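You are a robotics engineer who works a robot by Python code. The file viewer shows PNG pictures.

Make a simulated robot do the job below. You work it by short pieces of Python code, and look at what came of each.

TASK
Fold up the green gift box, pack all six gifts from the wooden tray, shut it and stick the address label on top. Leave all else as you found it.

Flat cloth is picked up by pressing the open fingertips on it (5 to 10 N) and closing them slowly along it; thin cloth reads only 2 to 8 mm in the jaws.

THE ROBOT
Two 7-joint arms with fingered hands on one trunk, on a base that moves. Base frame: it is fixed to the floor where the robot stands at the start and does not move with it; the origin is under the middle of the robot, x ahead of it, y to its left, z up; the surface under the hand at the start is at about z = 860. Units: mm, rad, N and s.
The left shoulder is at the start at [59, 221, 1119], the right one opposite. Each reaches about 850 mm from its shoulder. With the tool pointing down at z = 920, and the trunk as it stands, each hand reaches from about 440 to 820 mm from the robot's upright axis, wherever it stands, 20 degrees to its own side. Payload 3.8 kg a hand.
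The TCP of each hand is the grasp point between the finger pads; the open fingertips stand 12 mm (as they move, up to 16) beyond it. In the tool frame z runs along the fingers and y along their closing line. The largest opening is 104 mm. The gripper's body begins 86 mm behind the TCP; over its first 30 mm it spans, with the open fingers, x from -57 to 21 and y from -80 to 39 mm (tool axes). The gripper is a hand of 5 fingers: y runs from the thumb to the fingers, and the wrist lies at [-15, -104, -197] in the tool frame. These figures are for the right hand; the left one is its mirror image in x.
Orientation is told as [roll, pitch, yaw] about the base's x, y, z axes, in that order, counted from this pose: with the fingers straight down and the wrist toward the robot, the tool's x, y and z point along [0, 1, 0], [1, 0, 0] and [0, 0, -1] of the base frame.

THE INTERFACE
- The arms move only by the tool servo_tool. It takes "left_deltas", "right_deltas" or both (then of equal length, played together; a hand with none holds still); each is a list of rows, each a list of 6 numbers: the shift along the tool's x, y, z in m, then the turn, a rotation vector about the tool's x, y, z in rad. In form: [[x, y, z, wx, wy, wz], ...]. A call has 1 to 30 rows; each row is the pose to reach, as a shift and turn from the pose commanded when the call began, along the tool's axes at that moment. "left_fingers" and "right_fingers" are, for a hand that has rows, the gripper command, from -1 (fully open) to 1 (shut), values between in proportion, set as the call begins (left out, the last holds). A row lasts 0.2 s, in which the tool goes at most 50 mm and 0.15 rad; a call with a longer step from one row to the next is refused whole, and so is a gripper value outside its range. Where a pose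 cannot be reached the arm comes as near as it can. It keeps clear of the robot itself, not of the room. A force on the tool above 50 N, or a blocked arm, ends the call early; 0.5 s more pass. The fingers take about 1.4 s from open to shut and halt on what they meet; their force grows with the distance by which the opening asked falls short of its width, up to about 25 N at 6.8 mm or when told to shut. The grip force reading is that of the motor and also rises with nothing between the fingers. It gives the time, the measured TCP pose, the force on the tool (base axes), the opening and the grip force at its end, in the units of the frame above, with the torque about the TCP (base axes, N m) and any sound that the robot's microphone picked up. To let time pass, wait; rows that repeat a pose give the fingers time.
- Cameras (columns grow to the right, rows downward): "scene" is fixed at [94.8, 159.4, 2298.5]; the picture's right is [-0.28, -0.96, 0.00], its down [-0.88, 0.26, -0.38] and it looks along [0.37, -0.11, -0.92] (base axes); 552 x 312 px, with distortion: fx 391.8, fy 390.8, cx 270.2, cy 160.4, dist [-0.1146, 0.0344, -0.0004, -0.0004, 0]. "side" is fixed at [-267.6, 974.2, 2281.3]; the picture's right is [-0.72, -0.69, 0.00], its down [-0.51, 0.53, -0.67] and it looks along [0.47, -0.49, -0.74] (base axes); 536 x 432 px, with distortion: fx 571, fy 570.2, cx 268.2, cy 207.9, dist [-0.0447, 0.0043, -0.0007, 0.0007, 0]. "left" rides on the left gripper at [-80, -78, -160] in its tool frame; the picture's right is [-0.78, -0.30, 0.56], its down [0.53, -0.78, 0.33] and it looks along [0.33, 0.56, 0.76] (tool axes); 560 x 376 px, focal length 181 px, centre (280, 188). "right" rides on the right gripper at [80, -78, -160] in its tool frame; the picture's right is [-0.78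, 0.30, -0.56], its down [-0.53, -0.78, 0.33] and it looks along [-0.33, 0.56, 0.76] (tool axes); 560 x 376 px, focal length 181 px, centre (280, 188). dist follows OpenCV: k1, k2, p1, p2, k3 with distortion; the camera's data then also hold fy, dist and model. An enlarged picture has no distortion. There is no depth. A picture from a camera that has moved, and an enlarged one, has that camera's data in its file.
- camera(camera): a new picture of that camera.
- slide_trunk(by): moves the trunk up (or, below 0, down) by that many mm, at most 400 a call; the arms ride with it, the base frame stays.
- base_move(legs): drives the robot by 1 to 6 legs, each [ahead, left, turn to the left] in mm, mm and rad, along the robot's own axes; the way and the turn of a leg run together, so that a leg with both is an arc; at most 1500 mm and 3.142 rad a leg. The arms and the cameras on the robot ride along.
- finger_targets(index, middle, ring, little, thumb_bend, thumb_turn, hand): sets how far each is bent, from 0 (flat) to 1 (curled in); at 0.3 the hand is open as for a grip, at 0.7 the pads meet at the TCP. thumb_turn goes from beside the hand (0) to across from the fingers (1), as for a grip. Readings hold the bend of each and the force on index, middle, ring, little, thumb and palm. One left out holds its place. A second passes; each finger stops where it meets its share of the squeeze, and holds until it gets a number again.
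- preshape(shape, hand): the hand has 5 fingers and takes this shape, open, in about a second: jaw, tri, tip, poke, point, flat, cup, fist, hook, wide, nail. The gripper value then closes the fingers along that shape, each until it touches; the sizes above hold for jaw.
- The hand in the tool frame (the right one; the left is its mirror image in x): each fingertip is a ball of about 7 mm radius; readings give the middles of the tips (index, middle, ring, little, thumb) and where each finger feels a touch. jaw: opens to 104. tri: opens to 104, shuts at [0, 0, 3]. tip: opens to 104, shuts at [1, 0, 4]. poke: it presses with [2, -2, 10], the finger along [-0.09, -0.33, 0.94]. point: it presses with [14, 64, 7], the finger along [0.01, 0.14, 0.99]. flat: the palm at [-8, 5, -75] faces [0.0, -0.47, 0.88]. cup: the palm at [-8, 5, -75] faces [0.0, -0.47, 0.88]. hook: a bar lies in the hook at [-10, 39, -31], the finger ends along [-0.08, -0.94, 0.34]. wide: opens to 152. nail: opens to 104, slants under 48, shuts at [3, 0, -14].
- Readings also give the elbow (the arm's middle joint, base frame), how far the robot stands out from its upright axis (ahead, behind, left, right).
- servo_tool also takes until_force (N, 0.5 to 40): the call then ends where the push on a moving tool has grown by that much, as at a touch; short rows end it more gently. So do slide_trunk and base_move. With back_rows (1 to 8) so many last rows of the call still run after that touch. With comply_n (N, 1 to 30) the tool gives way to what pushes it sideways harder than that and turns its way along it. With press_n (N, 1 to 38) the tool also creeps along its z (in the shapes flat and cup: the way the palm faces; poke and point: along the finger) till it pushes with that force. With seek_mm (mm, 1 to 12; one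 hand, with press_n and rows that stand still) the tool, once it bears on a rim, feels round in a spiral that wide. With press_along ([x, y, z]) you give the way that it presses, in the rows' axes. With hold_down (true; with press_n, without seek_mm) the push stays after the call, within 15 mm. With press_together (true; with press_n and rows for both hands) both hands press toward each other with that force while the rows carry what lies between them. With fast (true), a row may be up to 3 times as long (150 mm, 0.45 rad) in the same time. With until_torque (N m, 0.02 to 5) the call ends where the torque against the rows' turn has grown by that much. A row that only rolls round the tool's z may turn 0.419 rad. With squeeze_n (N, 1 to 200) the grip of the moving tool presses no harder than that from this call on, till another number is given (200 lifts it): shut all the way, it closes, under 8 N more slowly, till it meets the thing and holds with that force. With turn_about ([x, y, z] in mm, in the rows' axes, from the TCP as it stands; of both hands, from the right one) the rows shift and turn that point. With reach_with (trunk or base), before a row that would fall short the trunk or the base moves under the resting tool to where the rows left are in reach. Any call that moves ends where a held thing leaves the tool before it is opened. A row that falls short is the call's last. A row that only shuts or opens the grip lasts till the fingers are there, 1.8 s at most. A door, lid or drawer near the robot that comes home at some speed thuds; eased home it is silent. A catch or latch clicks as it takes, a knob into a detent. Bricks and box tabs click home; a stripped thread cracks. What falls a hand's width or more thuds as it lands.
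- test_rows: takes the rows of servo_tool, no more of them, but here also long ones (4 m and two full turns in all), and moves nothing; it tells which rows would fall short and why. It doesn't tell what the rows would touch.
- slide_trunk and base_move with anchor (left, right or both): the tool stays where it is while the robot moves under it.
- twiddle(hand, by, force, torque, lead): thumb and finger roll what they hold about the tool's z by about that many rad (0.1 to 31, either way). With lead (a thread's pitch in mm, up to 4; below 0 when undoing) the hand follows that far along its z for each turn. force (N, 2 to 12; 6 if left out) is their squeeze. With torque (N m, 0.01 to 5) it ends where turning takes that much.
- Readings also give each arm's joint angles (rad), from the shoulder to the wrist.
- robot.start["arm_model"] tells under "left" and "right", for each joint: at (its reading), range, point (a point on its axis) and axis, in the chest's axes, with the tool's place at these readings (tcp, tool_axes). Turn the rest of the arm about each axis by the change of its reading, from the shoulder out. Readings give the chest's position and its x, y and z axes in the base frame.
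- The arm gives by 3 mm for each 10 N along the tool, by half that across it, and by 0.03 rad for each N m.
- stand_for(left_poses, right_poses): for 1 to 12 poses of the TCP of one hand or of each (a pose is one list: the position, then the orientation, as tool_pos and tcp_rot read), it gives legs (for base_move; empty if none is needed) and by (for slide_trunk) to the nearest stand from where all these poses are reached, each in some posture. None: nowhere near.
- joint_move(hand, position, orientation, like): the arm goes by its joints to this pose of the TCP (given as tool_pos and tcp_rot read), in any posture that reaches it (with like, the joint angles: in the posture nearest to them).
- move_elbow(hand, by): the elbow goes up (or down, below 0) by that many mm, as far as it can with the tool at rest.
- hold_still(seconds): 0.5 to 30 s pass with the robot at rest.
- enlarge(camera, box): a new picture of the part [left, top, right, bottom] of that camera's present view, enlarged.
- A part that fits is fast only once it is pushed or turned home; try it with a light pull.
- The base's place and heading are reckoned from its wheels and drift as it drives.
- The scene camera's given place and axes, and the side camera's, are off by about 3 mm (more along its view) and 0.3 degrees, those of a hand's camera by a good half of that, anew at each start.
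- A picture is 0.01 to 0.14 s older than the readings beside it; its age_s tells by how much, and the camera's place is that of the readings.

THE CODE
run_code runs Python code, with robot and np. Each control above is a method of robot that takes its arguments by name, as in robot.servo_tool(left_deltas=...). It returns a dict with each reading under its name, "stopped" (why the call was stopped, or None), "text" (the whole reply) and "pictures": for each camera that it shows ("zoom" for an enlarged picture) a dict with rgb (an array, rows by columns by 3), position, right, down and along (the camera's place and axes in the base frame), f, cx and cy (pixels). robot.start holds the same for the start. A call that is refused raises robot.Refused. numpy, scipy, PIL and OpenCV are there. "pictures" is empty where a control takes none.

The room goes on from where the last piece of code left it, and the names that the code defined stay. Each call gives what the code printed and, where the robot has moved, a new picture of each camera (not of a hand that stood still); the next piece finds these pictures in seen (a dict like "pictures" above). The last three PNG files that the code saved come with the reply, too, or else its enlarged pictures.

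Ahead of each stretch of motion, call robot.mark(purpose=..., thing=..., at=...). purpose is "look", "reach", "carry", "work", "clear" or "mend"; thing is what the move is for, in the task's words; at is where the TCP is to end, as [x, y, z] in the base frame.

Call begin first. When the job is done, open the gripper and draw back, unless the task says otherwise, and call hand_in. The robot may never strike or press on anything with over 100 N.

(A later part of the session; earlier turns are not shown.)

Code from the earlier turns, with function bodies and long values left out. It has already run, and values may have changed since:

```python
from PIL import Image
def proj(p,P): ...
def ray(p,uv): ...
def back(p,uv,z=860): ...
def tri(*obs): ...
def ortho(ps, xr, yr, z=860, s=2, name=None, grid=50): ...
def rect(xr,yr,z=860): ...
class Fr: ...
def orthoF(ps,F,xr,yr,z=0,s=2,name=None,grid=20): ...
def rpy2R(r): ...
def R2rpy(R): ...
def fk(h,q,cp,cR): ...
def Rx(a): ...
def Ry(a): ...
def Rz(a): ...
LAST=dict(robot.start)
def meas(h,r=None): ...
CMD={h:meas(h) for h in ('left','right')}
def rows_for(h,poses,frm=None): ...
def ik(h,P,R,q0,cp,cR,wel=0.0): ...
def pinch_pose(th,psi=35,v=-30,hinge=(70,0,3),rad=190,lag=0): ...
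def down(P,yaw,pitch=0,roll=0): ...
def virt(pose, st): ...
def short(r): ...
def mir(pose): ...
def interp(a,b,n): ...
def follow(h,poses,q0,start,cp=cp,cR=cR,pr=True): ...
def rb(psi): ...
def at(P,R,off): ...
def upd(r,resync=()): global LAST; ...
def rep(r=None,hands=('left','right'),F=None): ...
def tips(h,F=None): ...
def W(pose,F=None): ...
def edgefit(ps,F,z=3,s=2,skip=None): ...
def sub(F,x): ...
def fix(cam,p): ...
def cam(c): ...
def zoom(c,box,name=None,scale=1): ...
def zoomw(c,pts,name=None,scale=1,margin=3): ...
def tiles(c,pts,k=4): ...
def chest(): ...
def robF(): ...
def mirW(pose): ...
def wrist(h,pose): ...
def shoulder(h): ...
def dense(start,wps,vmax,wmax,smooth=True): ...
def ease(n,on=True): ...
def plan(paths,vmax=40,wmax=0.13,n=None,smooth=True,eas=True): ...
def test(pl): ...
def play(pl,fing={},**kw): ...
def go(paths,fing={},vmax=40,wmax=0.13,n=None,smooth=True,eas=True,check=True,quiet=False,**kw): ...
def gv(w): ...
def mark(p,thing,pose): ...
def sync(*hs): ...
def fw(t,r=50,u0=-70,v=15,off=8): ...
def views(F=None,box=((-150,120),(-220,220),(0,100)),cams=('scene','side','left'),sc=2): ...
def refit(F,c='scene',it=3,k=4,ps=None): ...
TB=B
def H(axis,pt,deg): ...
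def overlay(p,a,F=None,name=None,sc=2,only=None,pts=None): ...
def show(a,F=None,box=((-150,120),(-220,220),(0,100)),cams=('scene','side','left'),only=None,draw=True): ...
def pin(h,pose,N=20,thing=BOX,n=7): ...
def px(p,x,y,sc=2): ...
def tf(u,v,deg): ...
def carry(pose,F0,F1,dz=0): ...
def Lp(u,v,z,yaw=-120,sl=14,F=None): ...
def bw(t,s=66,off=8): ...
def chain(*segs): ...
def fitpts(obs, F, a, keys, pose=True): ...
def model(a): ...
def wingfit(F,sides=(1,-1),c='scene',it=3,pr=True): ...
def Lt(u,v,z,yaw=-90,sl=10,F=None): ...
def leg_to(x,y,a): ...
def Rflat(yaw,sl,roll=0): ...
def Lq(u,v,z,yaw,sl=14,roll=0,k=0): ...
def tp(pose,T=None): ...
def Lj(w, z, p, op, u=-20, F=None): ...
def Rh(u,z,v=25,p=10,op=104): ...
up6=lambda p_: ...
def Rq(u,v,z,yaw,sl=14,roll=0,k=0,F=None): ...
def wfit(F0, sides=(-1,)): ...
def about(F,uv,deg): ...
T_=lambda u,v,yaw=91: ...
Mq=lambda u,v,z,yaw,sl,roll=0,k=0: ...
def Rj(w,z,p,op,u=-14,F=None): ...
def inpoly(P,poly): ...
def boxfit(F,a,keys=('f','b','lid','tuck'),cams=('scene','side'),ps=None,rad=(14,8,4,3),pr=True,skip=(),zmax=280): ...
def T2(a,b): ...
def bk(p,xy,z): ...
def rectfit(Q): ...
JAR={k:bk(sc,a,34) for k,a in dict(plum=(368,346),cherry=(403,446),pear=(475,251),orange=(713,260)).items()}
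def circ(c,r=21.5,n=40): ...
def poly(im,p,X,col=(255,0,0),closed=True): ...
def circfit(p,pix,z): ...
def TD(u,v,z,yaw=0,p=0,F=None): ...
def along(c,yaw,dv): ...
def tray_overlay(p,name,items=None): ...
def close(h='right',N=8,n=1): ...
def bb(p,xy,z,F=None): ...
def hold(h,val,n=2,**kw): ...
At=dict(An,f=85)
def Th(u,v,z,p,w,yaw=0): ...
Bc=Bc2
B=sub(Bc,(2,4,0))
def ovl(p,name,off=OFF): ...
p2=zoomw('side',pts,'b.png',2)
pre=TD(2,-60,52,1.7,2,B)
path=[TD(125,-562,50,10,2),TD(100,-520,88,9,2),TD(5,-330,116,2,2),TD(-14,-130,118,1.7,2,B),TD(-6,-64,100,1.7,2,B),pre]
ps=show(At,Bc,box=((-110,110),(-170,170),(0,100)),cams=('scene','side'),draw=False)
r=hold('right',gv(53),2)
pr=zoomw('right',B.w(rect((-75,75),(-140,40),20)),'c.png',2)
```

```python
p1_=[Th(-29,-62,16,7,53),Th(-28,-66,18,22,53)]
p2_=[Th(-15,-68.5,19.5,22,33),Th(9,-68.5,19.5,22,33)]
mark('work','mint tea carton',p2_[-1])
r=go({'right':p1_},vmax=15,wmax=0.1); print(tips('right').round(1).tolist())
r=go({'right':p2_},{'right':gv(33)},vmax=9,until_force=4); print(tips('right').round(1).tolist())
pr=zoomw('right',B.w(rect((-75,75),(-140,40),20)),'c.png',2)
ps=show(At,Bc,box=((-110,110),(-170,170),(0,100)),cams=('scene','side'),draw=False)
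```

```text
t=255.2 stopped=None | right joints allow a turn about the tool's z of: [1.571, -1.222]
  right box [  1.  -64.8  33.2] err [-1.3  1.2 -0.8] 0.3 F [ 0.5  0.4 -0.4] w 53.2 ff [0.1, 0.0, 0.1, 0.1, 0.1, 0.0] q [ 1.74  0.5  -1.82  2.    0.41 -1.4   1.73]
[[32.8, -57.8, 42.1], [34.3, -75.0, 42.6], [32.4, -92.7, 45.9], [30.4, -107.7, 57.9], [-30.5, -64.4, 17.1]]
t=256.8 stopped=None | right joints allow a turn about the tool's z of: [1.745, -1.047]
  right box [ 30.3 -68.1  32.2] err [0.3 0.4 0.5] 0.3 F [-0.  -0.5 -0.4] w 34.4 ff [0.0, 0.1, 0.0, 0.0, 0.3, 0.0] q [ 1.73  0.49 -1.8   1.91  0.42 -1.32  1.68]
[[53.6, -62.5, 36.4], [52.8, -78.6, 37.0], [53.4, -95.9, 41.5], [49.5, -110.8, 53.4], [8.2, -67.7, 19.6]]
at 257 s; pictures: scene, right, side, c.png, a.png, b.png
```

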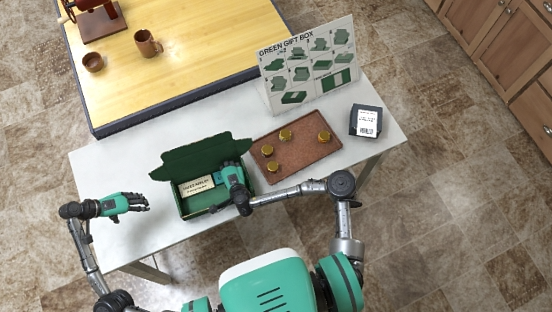

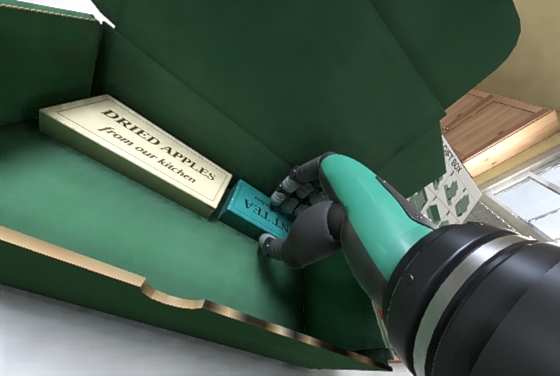

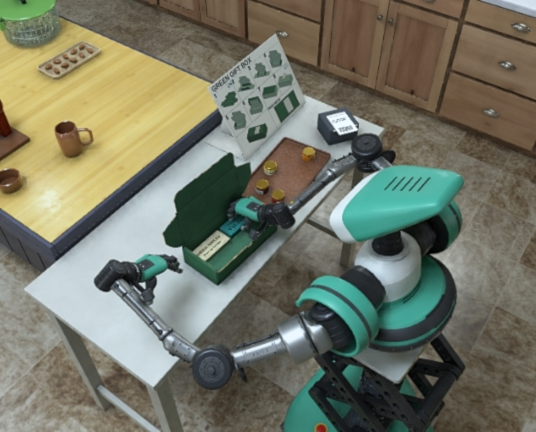

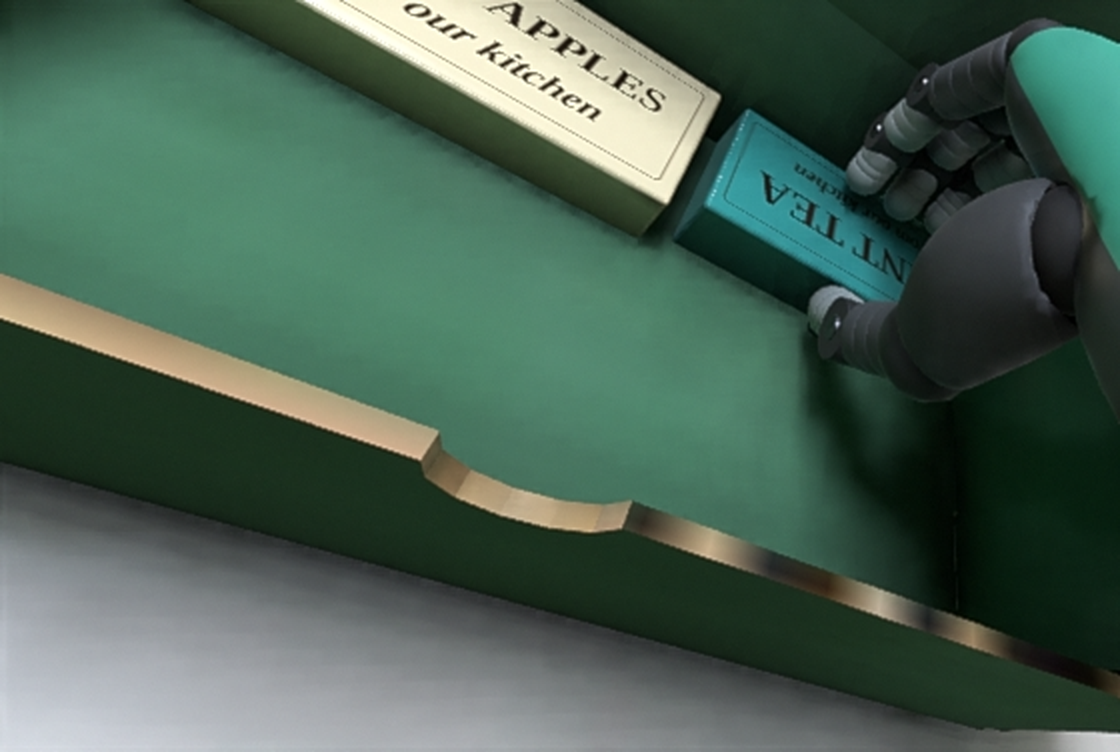

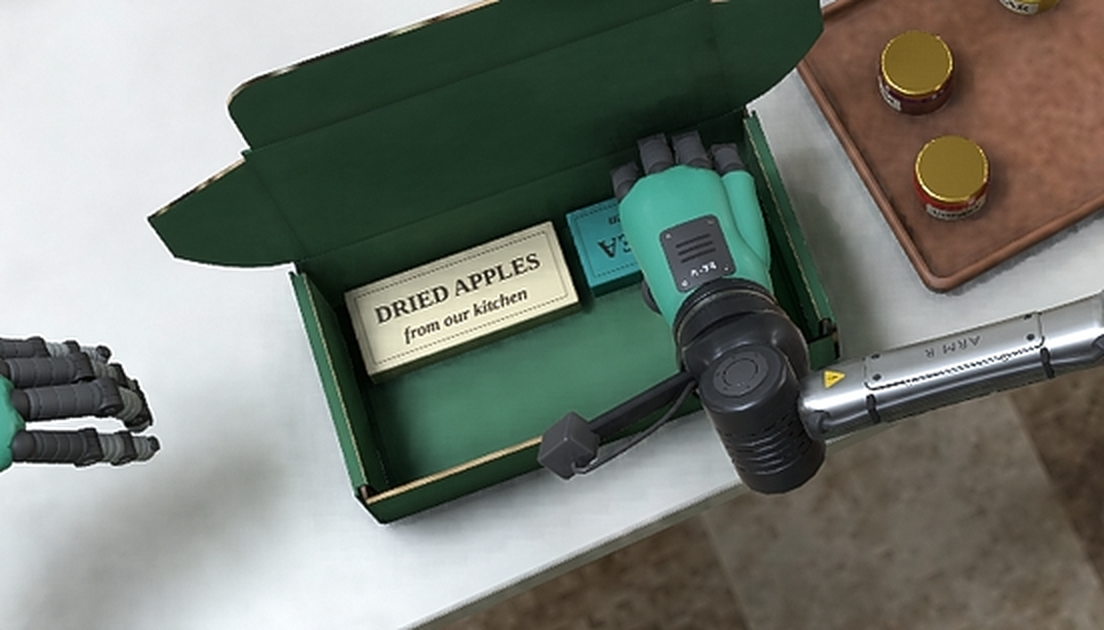

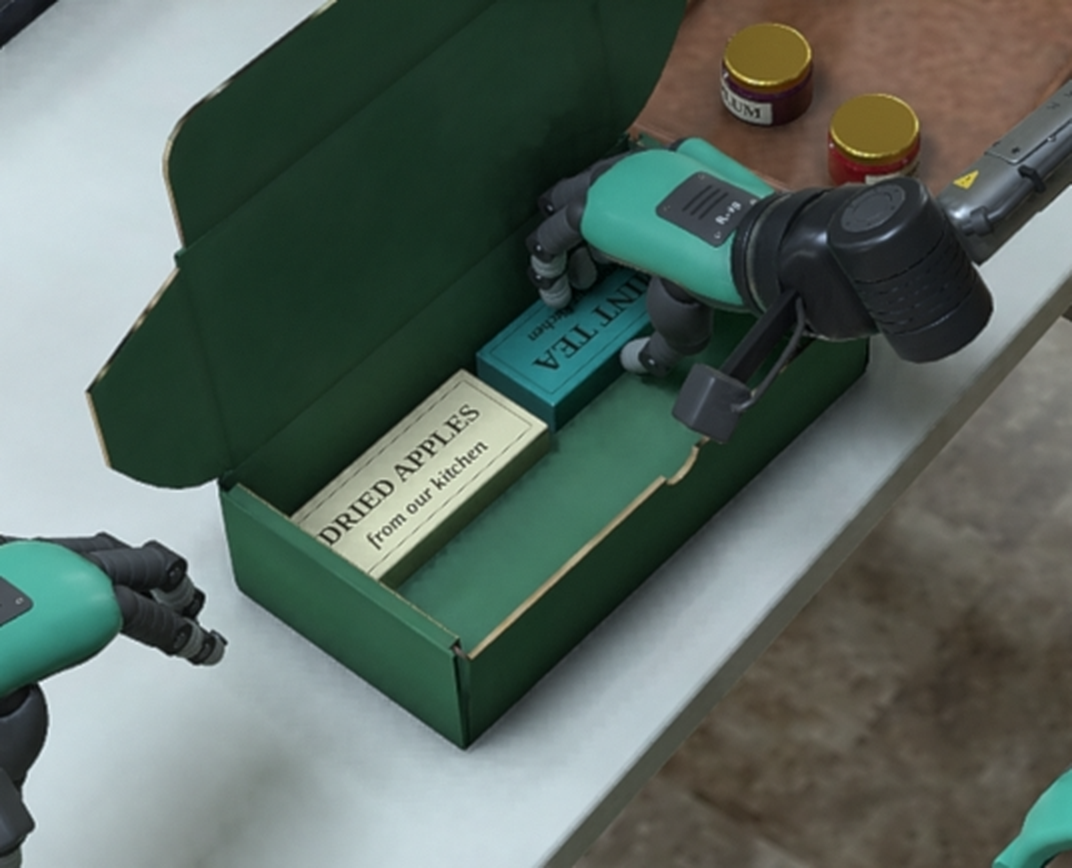

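```python
Pq,Rq_=TD(127.3-2.8,-563.5-7.3,21-3.2,10,2)
def inplane(p,xy,x0):
    d=ray(p,np.array(xy)/2); n=Rq_[:,0]; t=((Pq-p['position'])@n+x0)/(d@n); X=p['position']+t*d; return (Rq_.T@(X-Pq)).round(1), round(2*p['f']/t,2)
for nm,xy,x0 in [('thumb tip',(748,548),0),('IP',(782,500),0),('MCP',(808,380),0),('MCP x=3',(808,380),3),('meta',(765,280),3),('index tip',(480,465),6),('DIP',(455,430),8),('PIP',(432,338),10),('mid PIP',(415,265),-11)]:
    print(nm,inplane(p2,xy,x0))
print([bb(pr,xy,25) for xy in [(748,109),(706,207),(915,249),(860,296)]],[bb(pr,xy,23.5) for xy in [(721,97),(667,205),(298,0)]])
```

```text
thumb tip (array([  0. , -28.9,   4.9]), np.float64(4.56))
IP (array([ -0. , -35.7, -12.3]), np.float64(4.59))
MCP (array([ -0. , -39. , -48.6]), np.float64(4.64))
MCP x=3 (array([  3. , -40.1, -51.5]), np.float64(4.65))
meta (array([  3. , -28.3, -74.8]), np.float64(4.68))
index tip (array([ 6. , 33.2,  2.5]), np.float64(4.53))
DIP (array([ 8. , 38.8, -7. ]), np.float64(4.55))
PIP (array([ 10. ,  44.6, -33. ]), np.float64(4.58))
mid PIP (array([-11. ,  58.7, -31.7]), np.float64(4.54))
[array([ 68.6, -17. ,  25. ]), array([ 18.5, -17.3,  25. ]), array([ 52.5, -95.6,  25. ]), array([ 18.3, -73.3,  25. ])] [array([67.8, -7.1, 23.5]), array([13.5, -7.6, 23.5]), array([12.9, 83.9, 23.5])]
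at 257 s; pictures: none, as the robot has not moved
```

```python
print([bb(pr,xy,73) for xy in [(0,273),(438,430),(634,501),(1120,675)]])
OFF=np.array([2,7,2.5])
def jarpose(k,z,yaw=0,p=-2,d=(0,0)):
    c=JAR[k]+OFF; q=along(c,yaw,2)+d; return TD(q[0],q[1],z,yaw,p)
pre=jarpose('plum',66,0,-2,(-2,0))
path=[TD(12,-70,56,0,17,B),TD(-10,-95,102,0,9,B),TD(-14,-170,114,0,4,B),TD(12,-335,104,0,0),TD(62,-358,82,0,-2),pre]
mark('reach','plum jar',jarpose('plum',33))
r=go({'right':path},{'right':gv(58)},vmax=40)
def jarview(k,name='a.png'):
    c=JAR[k]+OFF; p=zoomw('right',TB.w(rect((c[0]-45,c[0]+45),(c[1]-45,c[1]+45),20)))
    im=np.array(Image.fromarray(p['rgb']).resize((p['rgb'].shape[1]*2,p['rgb'].shape[0]*2),Image.LANCZOS))
    poly(im,p,TB.w(circ(c))); poly(im,p,TB.w(circ(c-[0,0,29],23)),(0,255,255)); Image.fromarray(im).save(name); return p
pr=jarview('plum')
ps=show(At,Bc,box=((-110,110),(-170,170),(0,100)),cams=('right','scene','side')[1:],draw=False) if False else None
p1=zoomw('scene',Bc.w(rect((-100,100),(-160,160),40)),'b.png',2)
```

```text
[array([-73.5,  46.1,  73. ]), array([-73.2,  10. ,  73. ]), array([-73.1, -12.5,  73. ]), array([ -72.4, -102.5,   73. ])]
t=259.3 stopped=None | right joints allow a turn about the tool's z of: [2.094, -1.745]
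  right box [  80.4 -245.7   65.1] err [ 0.3  0.1 -0.9] 0.3 F [-0.4  0.4 -0.2] w 57.1 ff [0.0, 0.0, 0.0, 0.0, 0.0, 0.0] q [ 1.83  0.82 -1.66  1.62  1.19 -1.1   0.83]
at 259 s; pictures: scene, right, side, a.png, b.png
```

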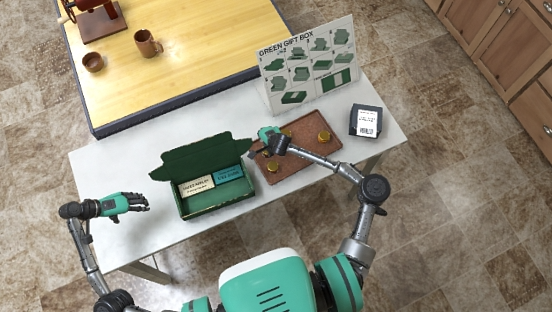

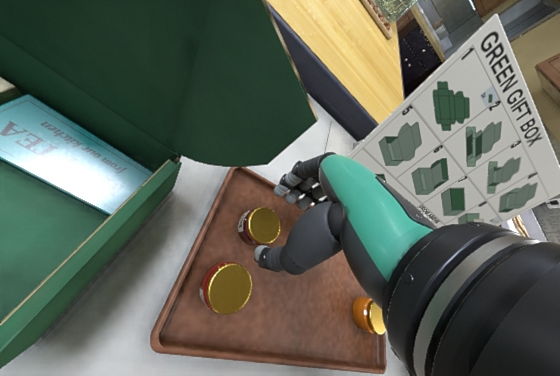

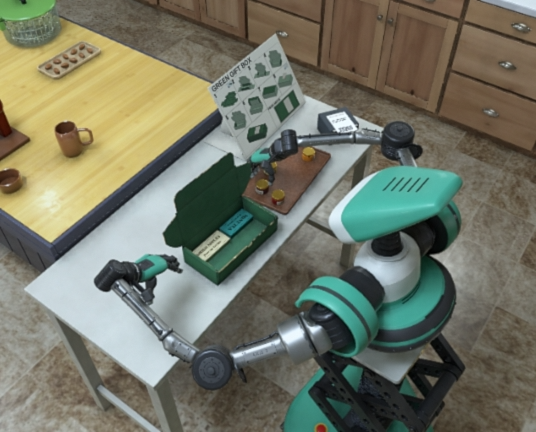

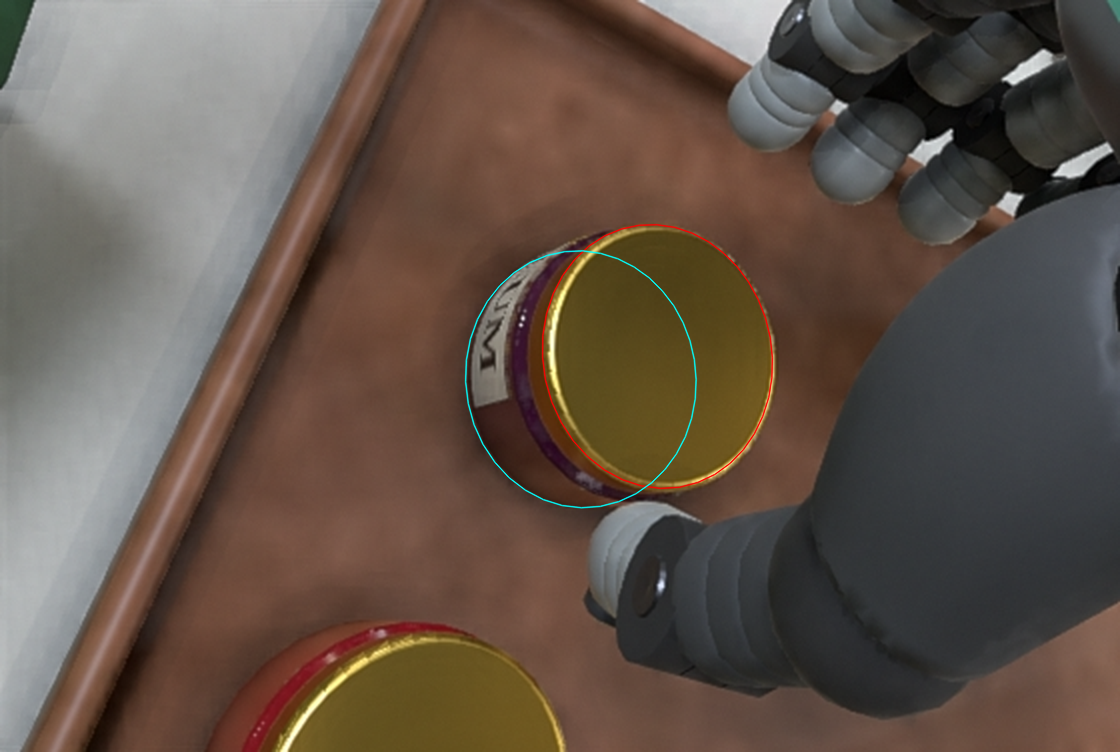

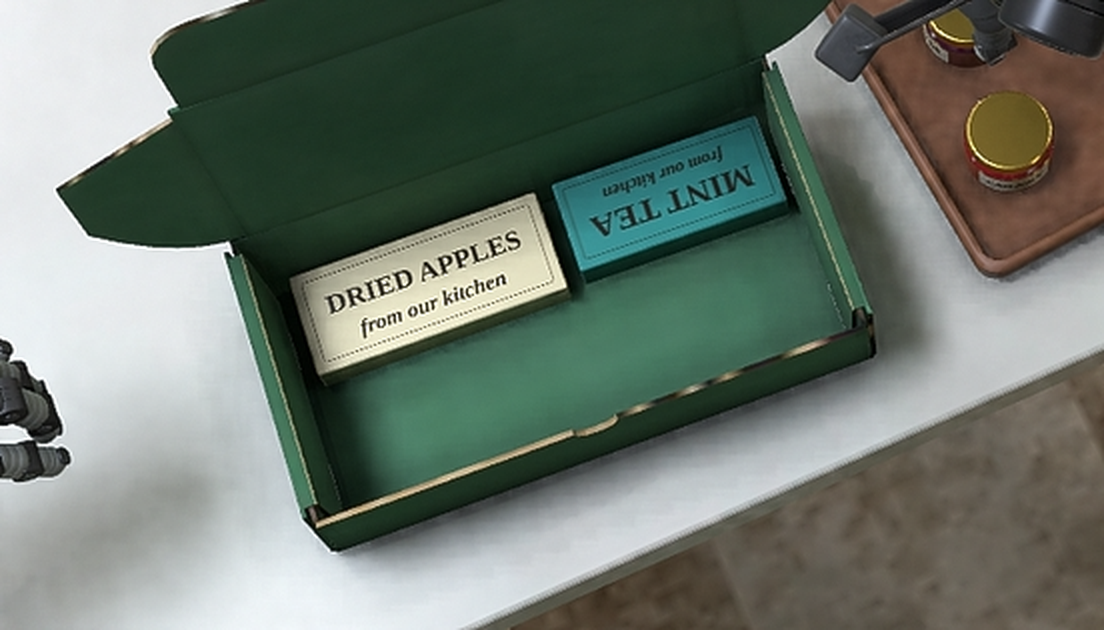

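```python
print([bb(p1,xy,25,Bc) for xy in [(551,184),(580,271),(757,115),(789,200)]],[bb(p1,xy,23.5,Bc) for xy in [(290,274),(319,374),(535,192),(568,290)]])
g=jarpose('plum',32.5,0,-5)
r=go({'right':[jarpose('plum',48,0,-4),g]},vmax=15,until_force=4)
close('right',8); print(tips('right',TB).round(1).tolist())
pr=jarview('plum')
p2=zoomw('side',TB.w(rect((20,160),(-420,-300),40)),'b.png',2)
```

```text
[array([ 68.6, -17.7,  25. ]), array([ 18.6, -17.2,  25. ]), array([  67. , -128.5,   25. ]), array([  17.1, -128.3,   25. ])] [array([ 69.9, 120. ,  23.5]), array([ 13.9, 120.9,  23.5]), array([68. , -8.8, 23.5]), array([11.7, -8.4, 23.5])]
t=261.0 stopped=None | right joints allow a turn about the tool's z of: [1.92, -1.571]
  right box [  80.6 -244.1   33.1] err [-1.6  1.6  0.6] 0.4 F [-0.5  0.1 -0.2] w 57.1 ff [0.0, 0.0, 0.0, 0.0, 0.0, 0.0] q [ 1.78  0.79 -1.67  1.57  1.19 -1.08  0.82]
w 38.7 gf 5.7 [2.8, 2.6, 0.1, 0.0, 5.3, 0.0] F [0.5, -0.1, 1.0] None
[[118.7, -348.2, 27.4], [118.7, -365.1, 27.4], [112.9, -381.6, 31.6], [115.7, -396.4, 44.0], [64.0, -353.7, 32.8]]
at 263 s; pictures: scene, right, side, a.png, b.png
```

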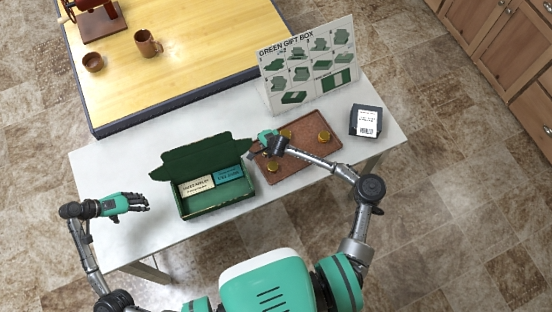

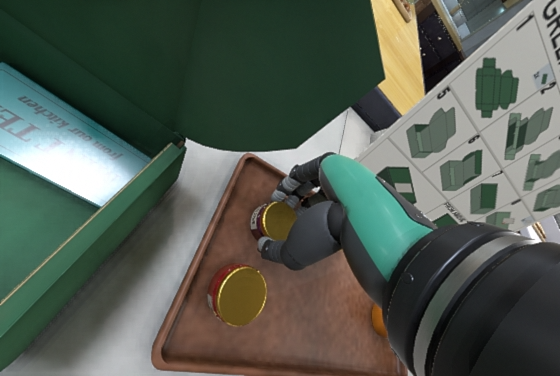

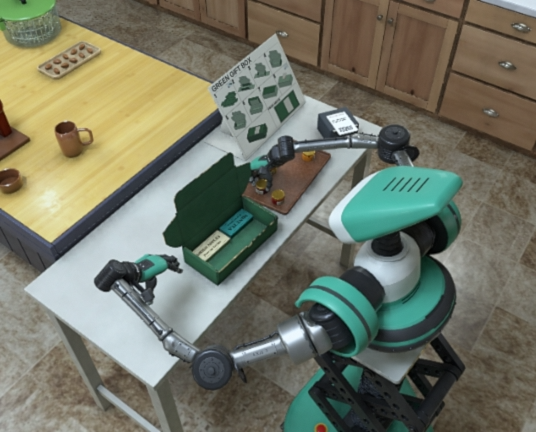

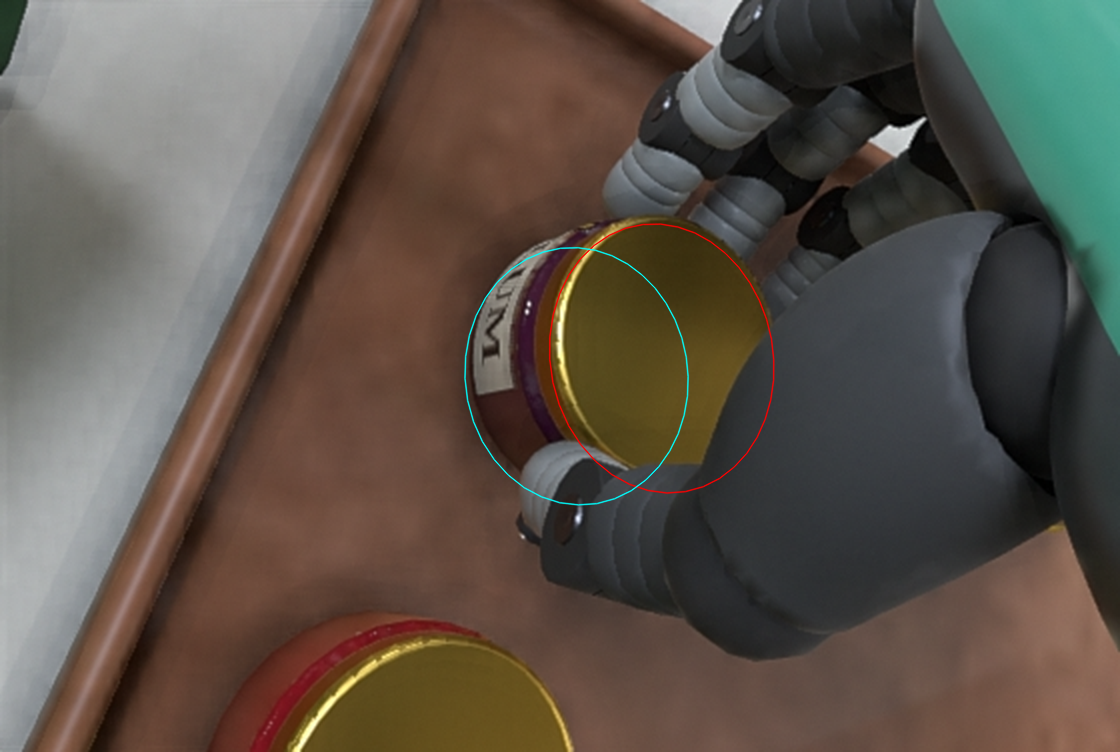

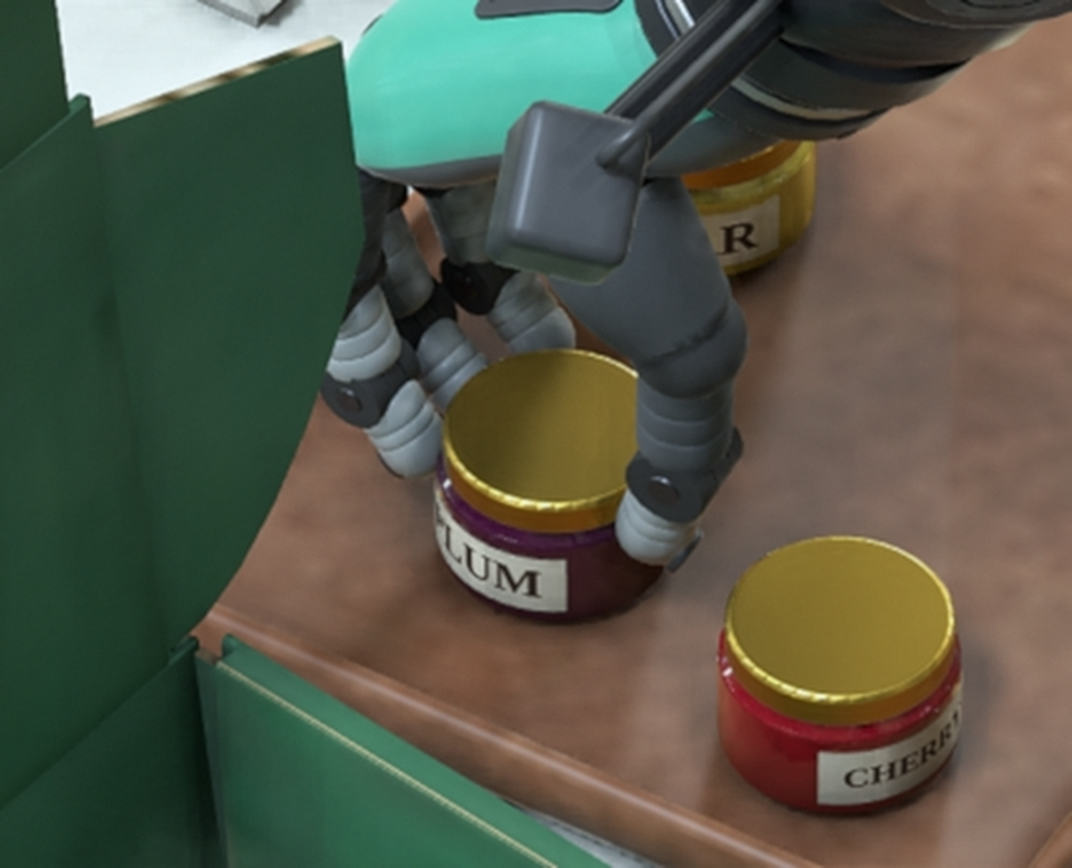

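```python
print([bb(p1,xy,3.5,Bc) for xy in [(800,218),(848,322),(325,420),(345,505)]])
def put(name,v,lift,u=-24.5,zp=29,via=()):
    path=list(lift)+[TD(-16,-175,120,0,-5,B),TD(-18,max(v-45,-105),120,0,-5,B),TD(-20,v-6,100,0,-5,B),TD(-22,v,62,0,-5,B),TD(u,v,zp+10,0,-5,B)]
    end=TD(u,v,zp-1.5,0,-5,B); mark('carry',name,end)
    r=go({'right':path},vmax=36)
    if r['stopped'] or LAST['right_grip_force']<2: return r
    r=go({'right':[end]},vmax=6,until_force=2.5); print(tips('right').round(1).tolist())
    return r
r=put('plum jar',97,[TD(90,-356,58,0,-5),TD(55,-352,98,0,-5),TD(12,-330,116,0,-5)])
pr=zoomw('right',B.w(rect((-75,40),(30,140),20)),'c.png',2)
ps=show(At,Bc,box=((-110,110),(-170,170),(0,100)),cams=('scene','side'),draw=False)
```

```text
[array([  13.7, -131.7,    3.5]), array([ -48. , -135.8,    3.5]), array([ -2.9, 126.9,   3.5]), array([-48.5, 129.7,   3.5])]
t=266.4 stopped=None | right joints allow a turn about the tool's z of: [0.698, -2.094]
  right box [-24.   98.   37.9] err [ 0.5  1.  -1.1] 0.4 F [-0.1 -0.3 -1.1] w 38.5 ff [3.9, 3.4, 0.0, 0.0, 6.5, 0.0] q [ 1.74 -0.07 -1.61  1.34  1.02 -1.44  1.44]
t=267.6 stopped=stopped in row 2 (right hand): the force on the tool changed by as much as was asked; the commanded pose now lies on the row's line, as far along as the tool got | right joints allow a turn about the tool's z of: [0.698, -2.094] | stopped in row 2 (right hand): the force on the tool changed by as much as was asked; the commanded pose now lies on the row's line, as far along as the tool got
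  right box [-25.3  98.3  30.6] err [0. 0. 0.] 0.0 F [-0.6  0.7 -0.2] w 38.1 ff [4.0, 3.6, 0.0, 0.0, 6.8, 0.0] q [ 1.73 -0.07 -1.62  1.34  1.   -1.44  1.44]
[[0.0, 105.0, 25.2], [0.8, 87.6, 24.7], [-5.0, 71.1, 28.9], [-1.9, 55.7, 40.6], [-53.2, 99.9, 29.9]]
at 268 s; pictures: scene, right, side, c.png, a.png, b.png
```

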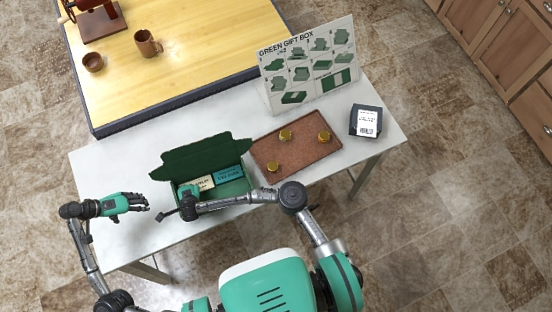

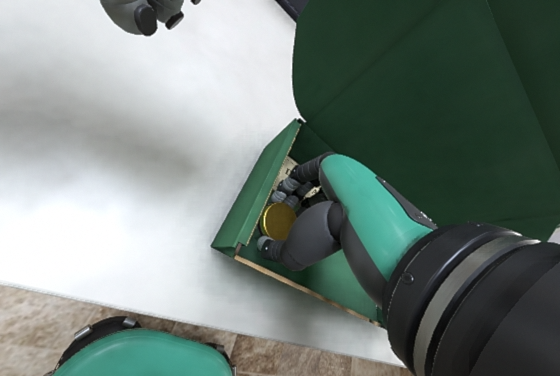

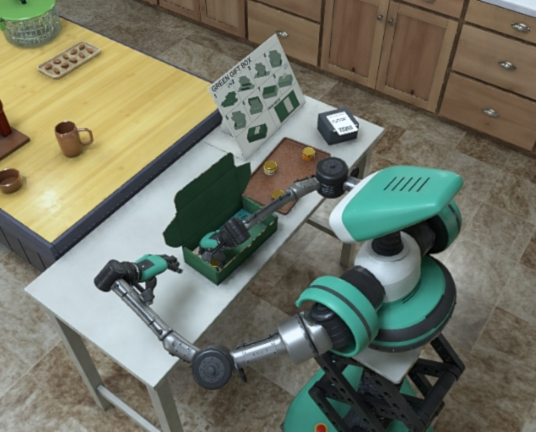

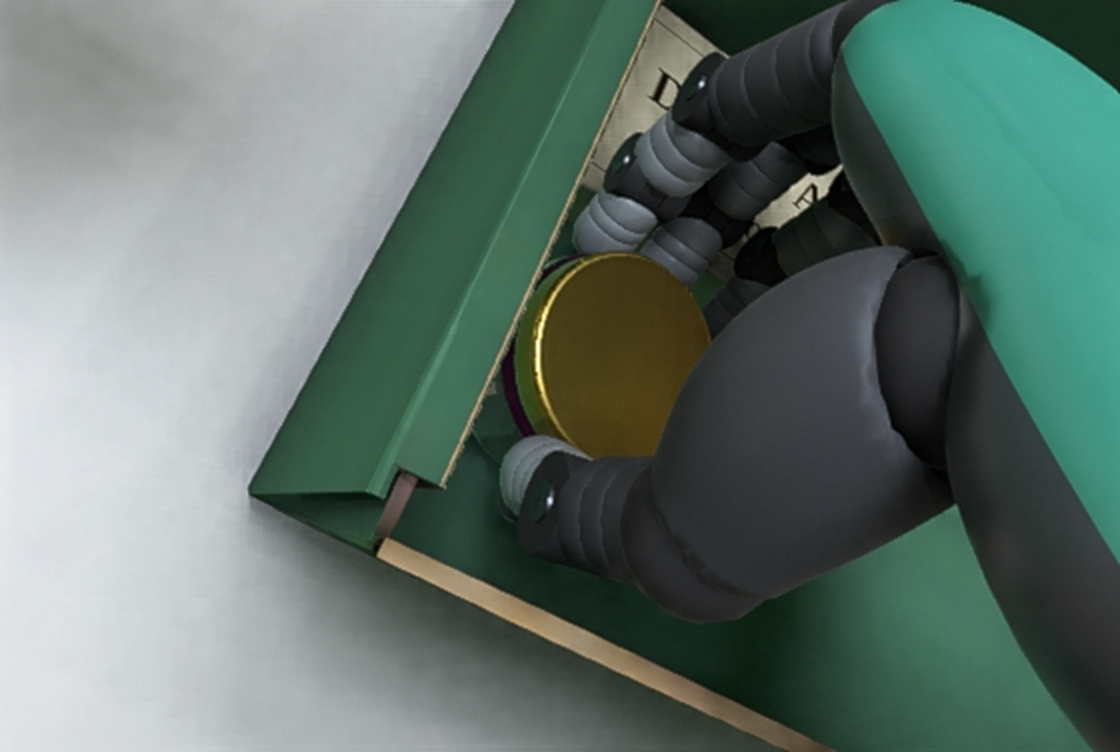

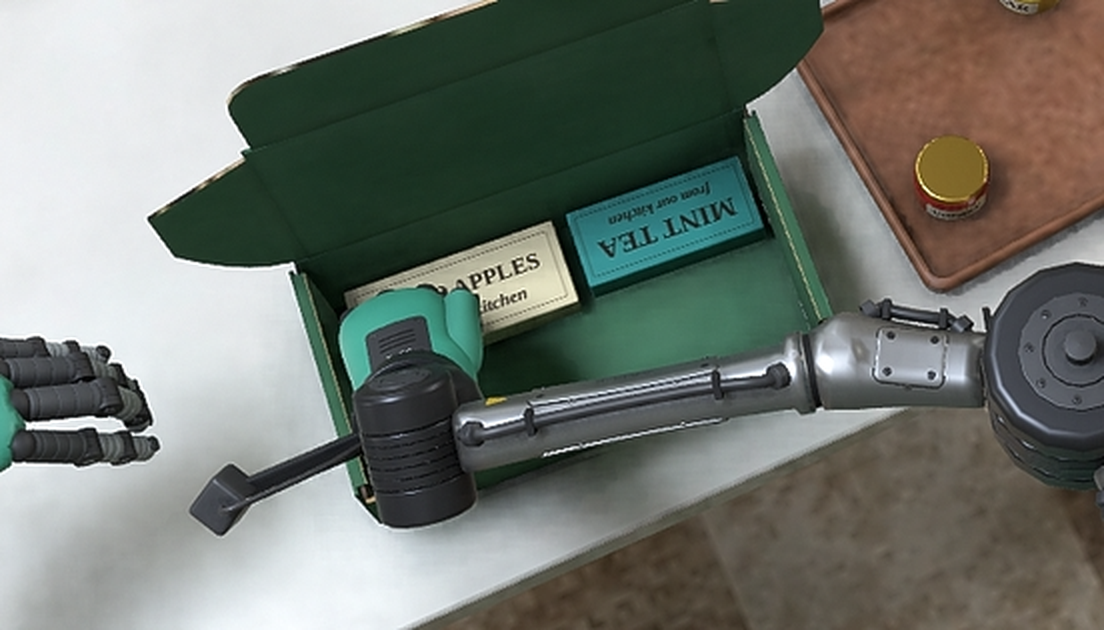

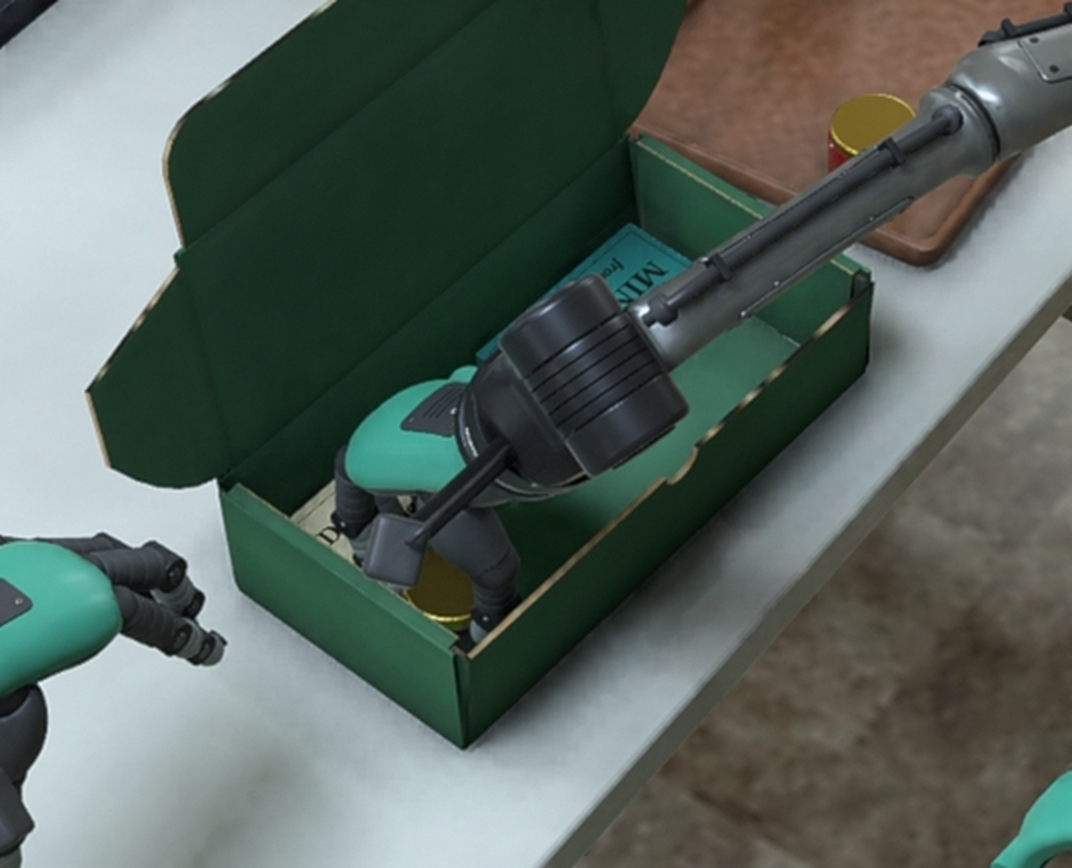

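```python
def leave_to(name,k,v,mid):
    mark('clear',name,TD(-22,v,70,0,-5,B))
    r=hold('right',gv(48),2); print('rel',LAST['right_grip_width'],LAST['right_finger forces'],LAST['right_ft_force']); sync('right')
    pre=jarpose(k,64,0,-4)
    path=[TD(-23.5,v,52,0,-5,B),TD(-21,v-6,88,0,-5,B),TD(-18,max(v-50,-110),106,0,-5,B),TD(-16,-170,106,0,-5,B)]+mid+[pre]
    mark('reach',k+' jar',jarpose(k,31))
    r=go({'right':path},vmax=40)
    pr=jarview(k); p1=zoomw('scene',Bc.w(rect((-100,100),(-160,160),40)),'b.png',2)
    return pr,p1
pr,p1=leave_to('plum jar','cherry',98,[TD(12,-335,92,0,-4)])
```

```text
rel 46.3 [0.1, 2.7, 0.0, 0.0, 0.6, 0.0] [-1.3, 0.0, 1.5]
t=272.0 stopped=None | right joints allow a turn about the tool's z of: [2.618, -2.618]
  right box [   4.2 -242.7   64. ] err [-4.5 -1.   0. ] 0.3 F [-0.7  0.4  0.3] w 47.2 ff [0.0, 0.0, 0.1, 0.0, 0.0, 0.1] q [ 1.72  0.98 -1.51  1.93  1.12 -1.25  0.94]
at 272 s; pictures: scene, right, side, a.png, b.png
```

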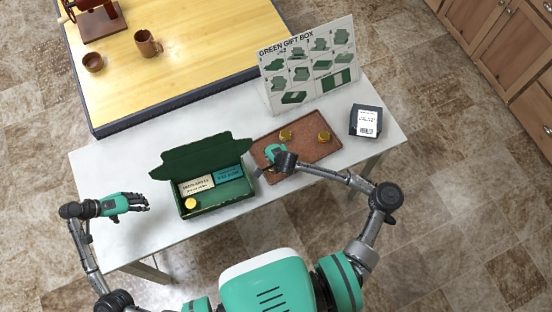

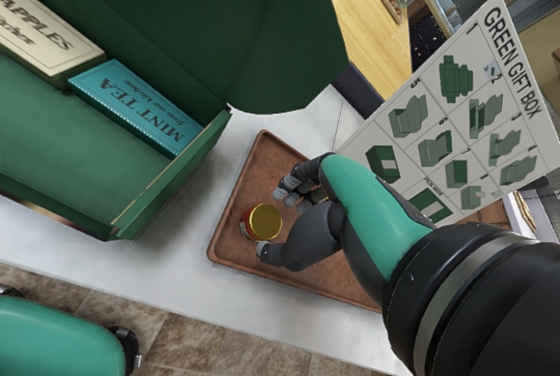

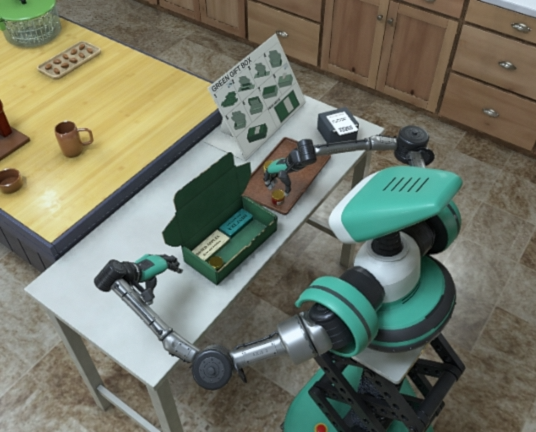

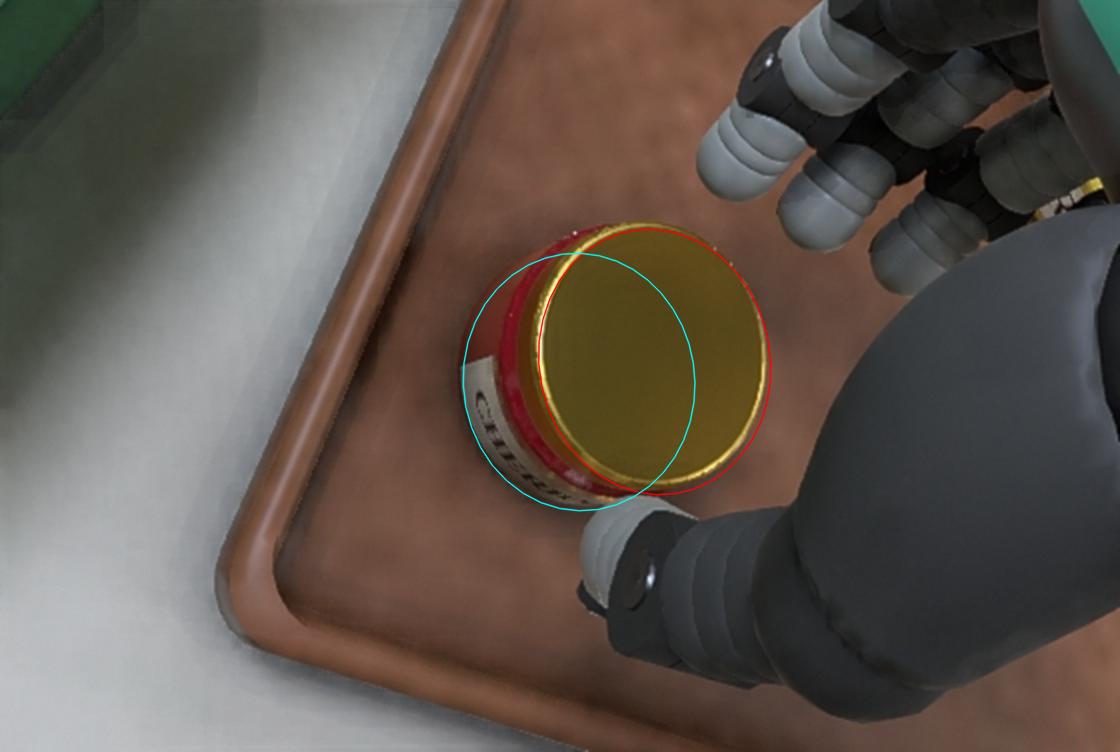

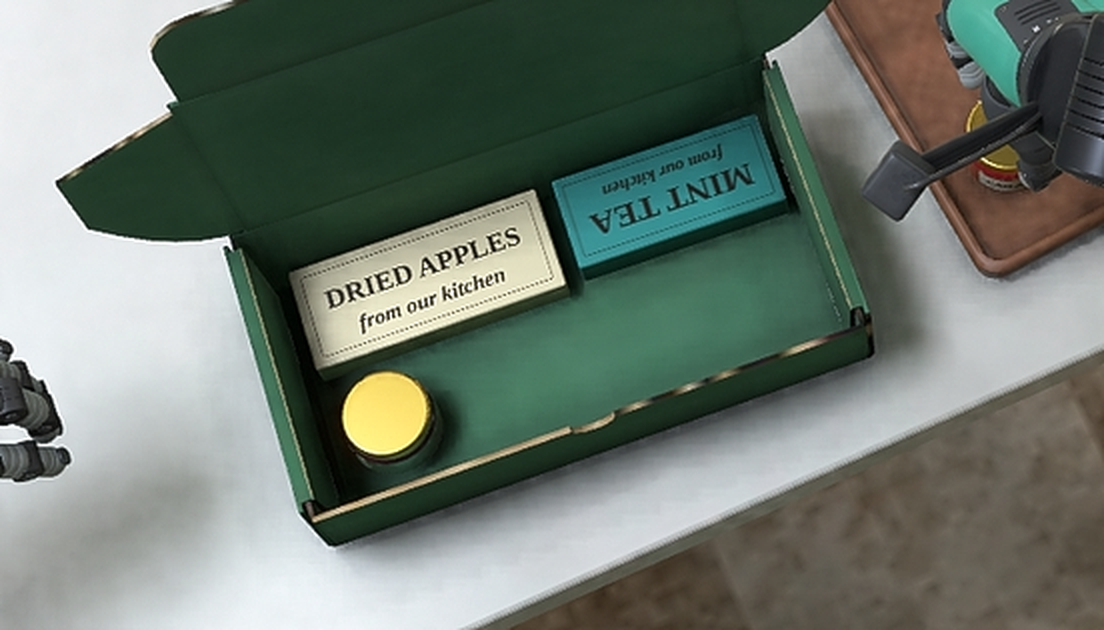

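```python
Bc,_,_=boxfit(Bc,At,keys=('lid',)); B=sub(Bc,(2,4,0))
def grab(k,d=(0,0),z=31.5):
    sync('right'); g=jarpose(k,z,0,-5,d); mark('reach',k+' jar',g)
    r=go({'right':[jarpose(k,50,0,-4.5,d),g]},{'right':gv(58)},vmax=15,until_force=4)
    if r['stopped']: return False
    close('right',8); print(tips('right',TB).round(1).tolist()); sync('right')
    return LAST['right_grip_force']>3 and 34<LAST['right_grip_width']<46
if grab('cherry',(1,0)):
    r=put('cherry jar',41,[TD(19,-348,58,0,-5),TD(10,-335,100,0,-5)],u=-25.5,zp=28)
pr=zoomw('right',B.w(rect((-75,40),(-20,130),20)),'c.png',2)
```

```text
boxfit [  25.2 -110.     0. ] -3.6 {'lid': -0.3} 334 0.67
t=273.8 stopped=None | right joints allow a turn about the tool's z of: [2.618, -2.443]
  right box [  11.2 -241.6   30.2] err [ 2.1  0.  -1.3] 0.3 F [-0.6 -0.3  0.6] w 57.4 ff [0.0, 0.0, 0.0, 0.0, 0.0, 0.0] q [ 1.66  0.95 -1.54  1.88  1.06 -1.2   0.95]
w 37.8 gf 7.8 [4.6, 3.3, 0.1, 0.1, 7.0, 0.1] F [0.4, 0.8, 0.9] None
[[49.5, -341.8, 24.2], [50.0, -358.7, 24.5], [43.0, -375.7, 28.5], [47.0, -390.0, 41.5], [-4.7, -347.5, 30.5]]
t=278.6 stopped=None | right joints allow a turn about the tool's z of: [1.222, -2.269]
  right box [-26.1  42.1  37.2] err [-0.6  1.1 -0.8] 0.1 F [-0.3  0.1 -1. ] w 36.9 ff [4.2, 3.5, 0.0, 0.0, 6.9, 0.0] q [ 1.73  0.13 -1.6   1.54  1.   -1.45  1.44]
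t=279.8 stopped=stopped in row 2 (right hand): the force on the tool changed by as much as was asked; the commanded pose now lies on the row's line, as far along as the tool got | right joints allow a turn about the tool's z of: [1.222, -2.269] | stopped in row 2 (right hand): the force on the tool changed by as much as was asked; the commanded pose now lies on the row's line, as far along as the tool got
  right box [-25.7  41.7  29.4] err [0. 0. 0.] 0.0 F [-0.1  0.3  0. ] w 34.6 ff [4.2, 3.4, 0.1, 0.1, 7.0, 0.0] q [ 1.71  0.13 -1.61  1.53  0.99 -1.45  1.45]
[[-0.9, 48.2, 23.6], [-0.3, 30.6, 23.3], [-6.2, 13.9, 27.4], [-2.2, -0.3, 39.9], [-54.5, 41.8, 27.7]]
at 280 s; pictures: scene, right, side, c.png
```

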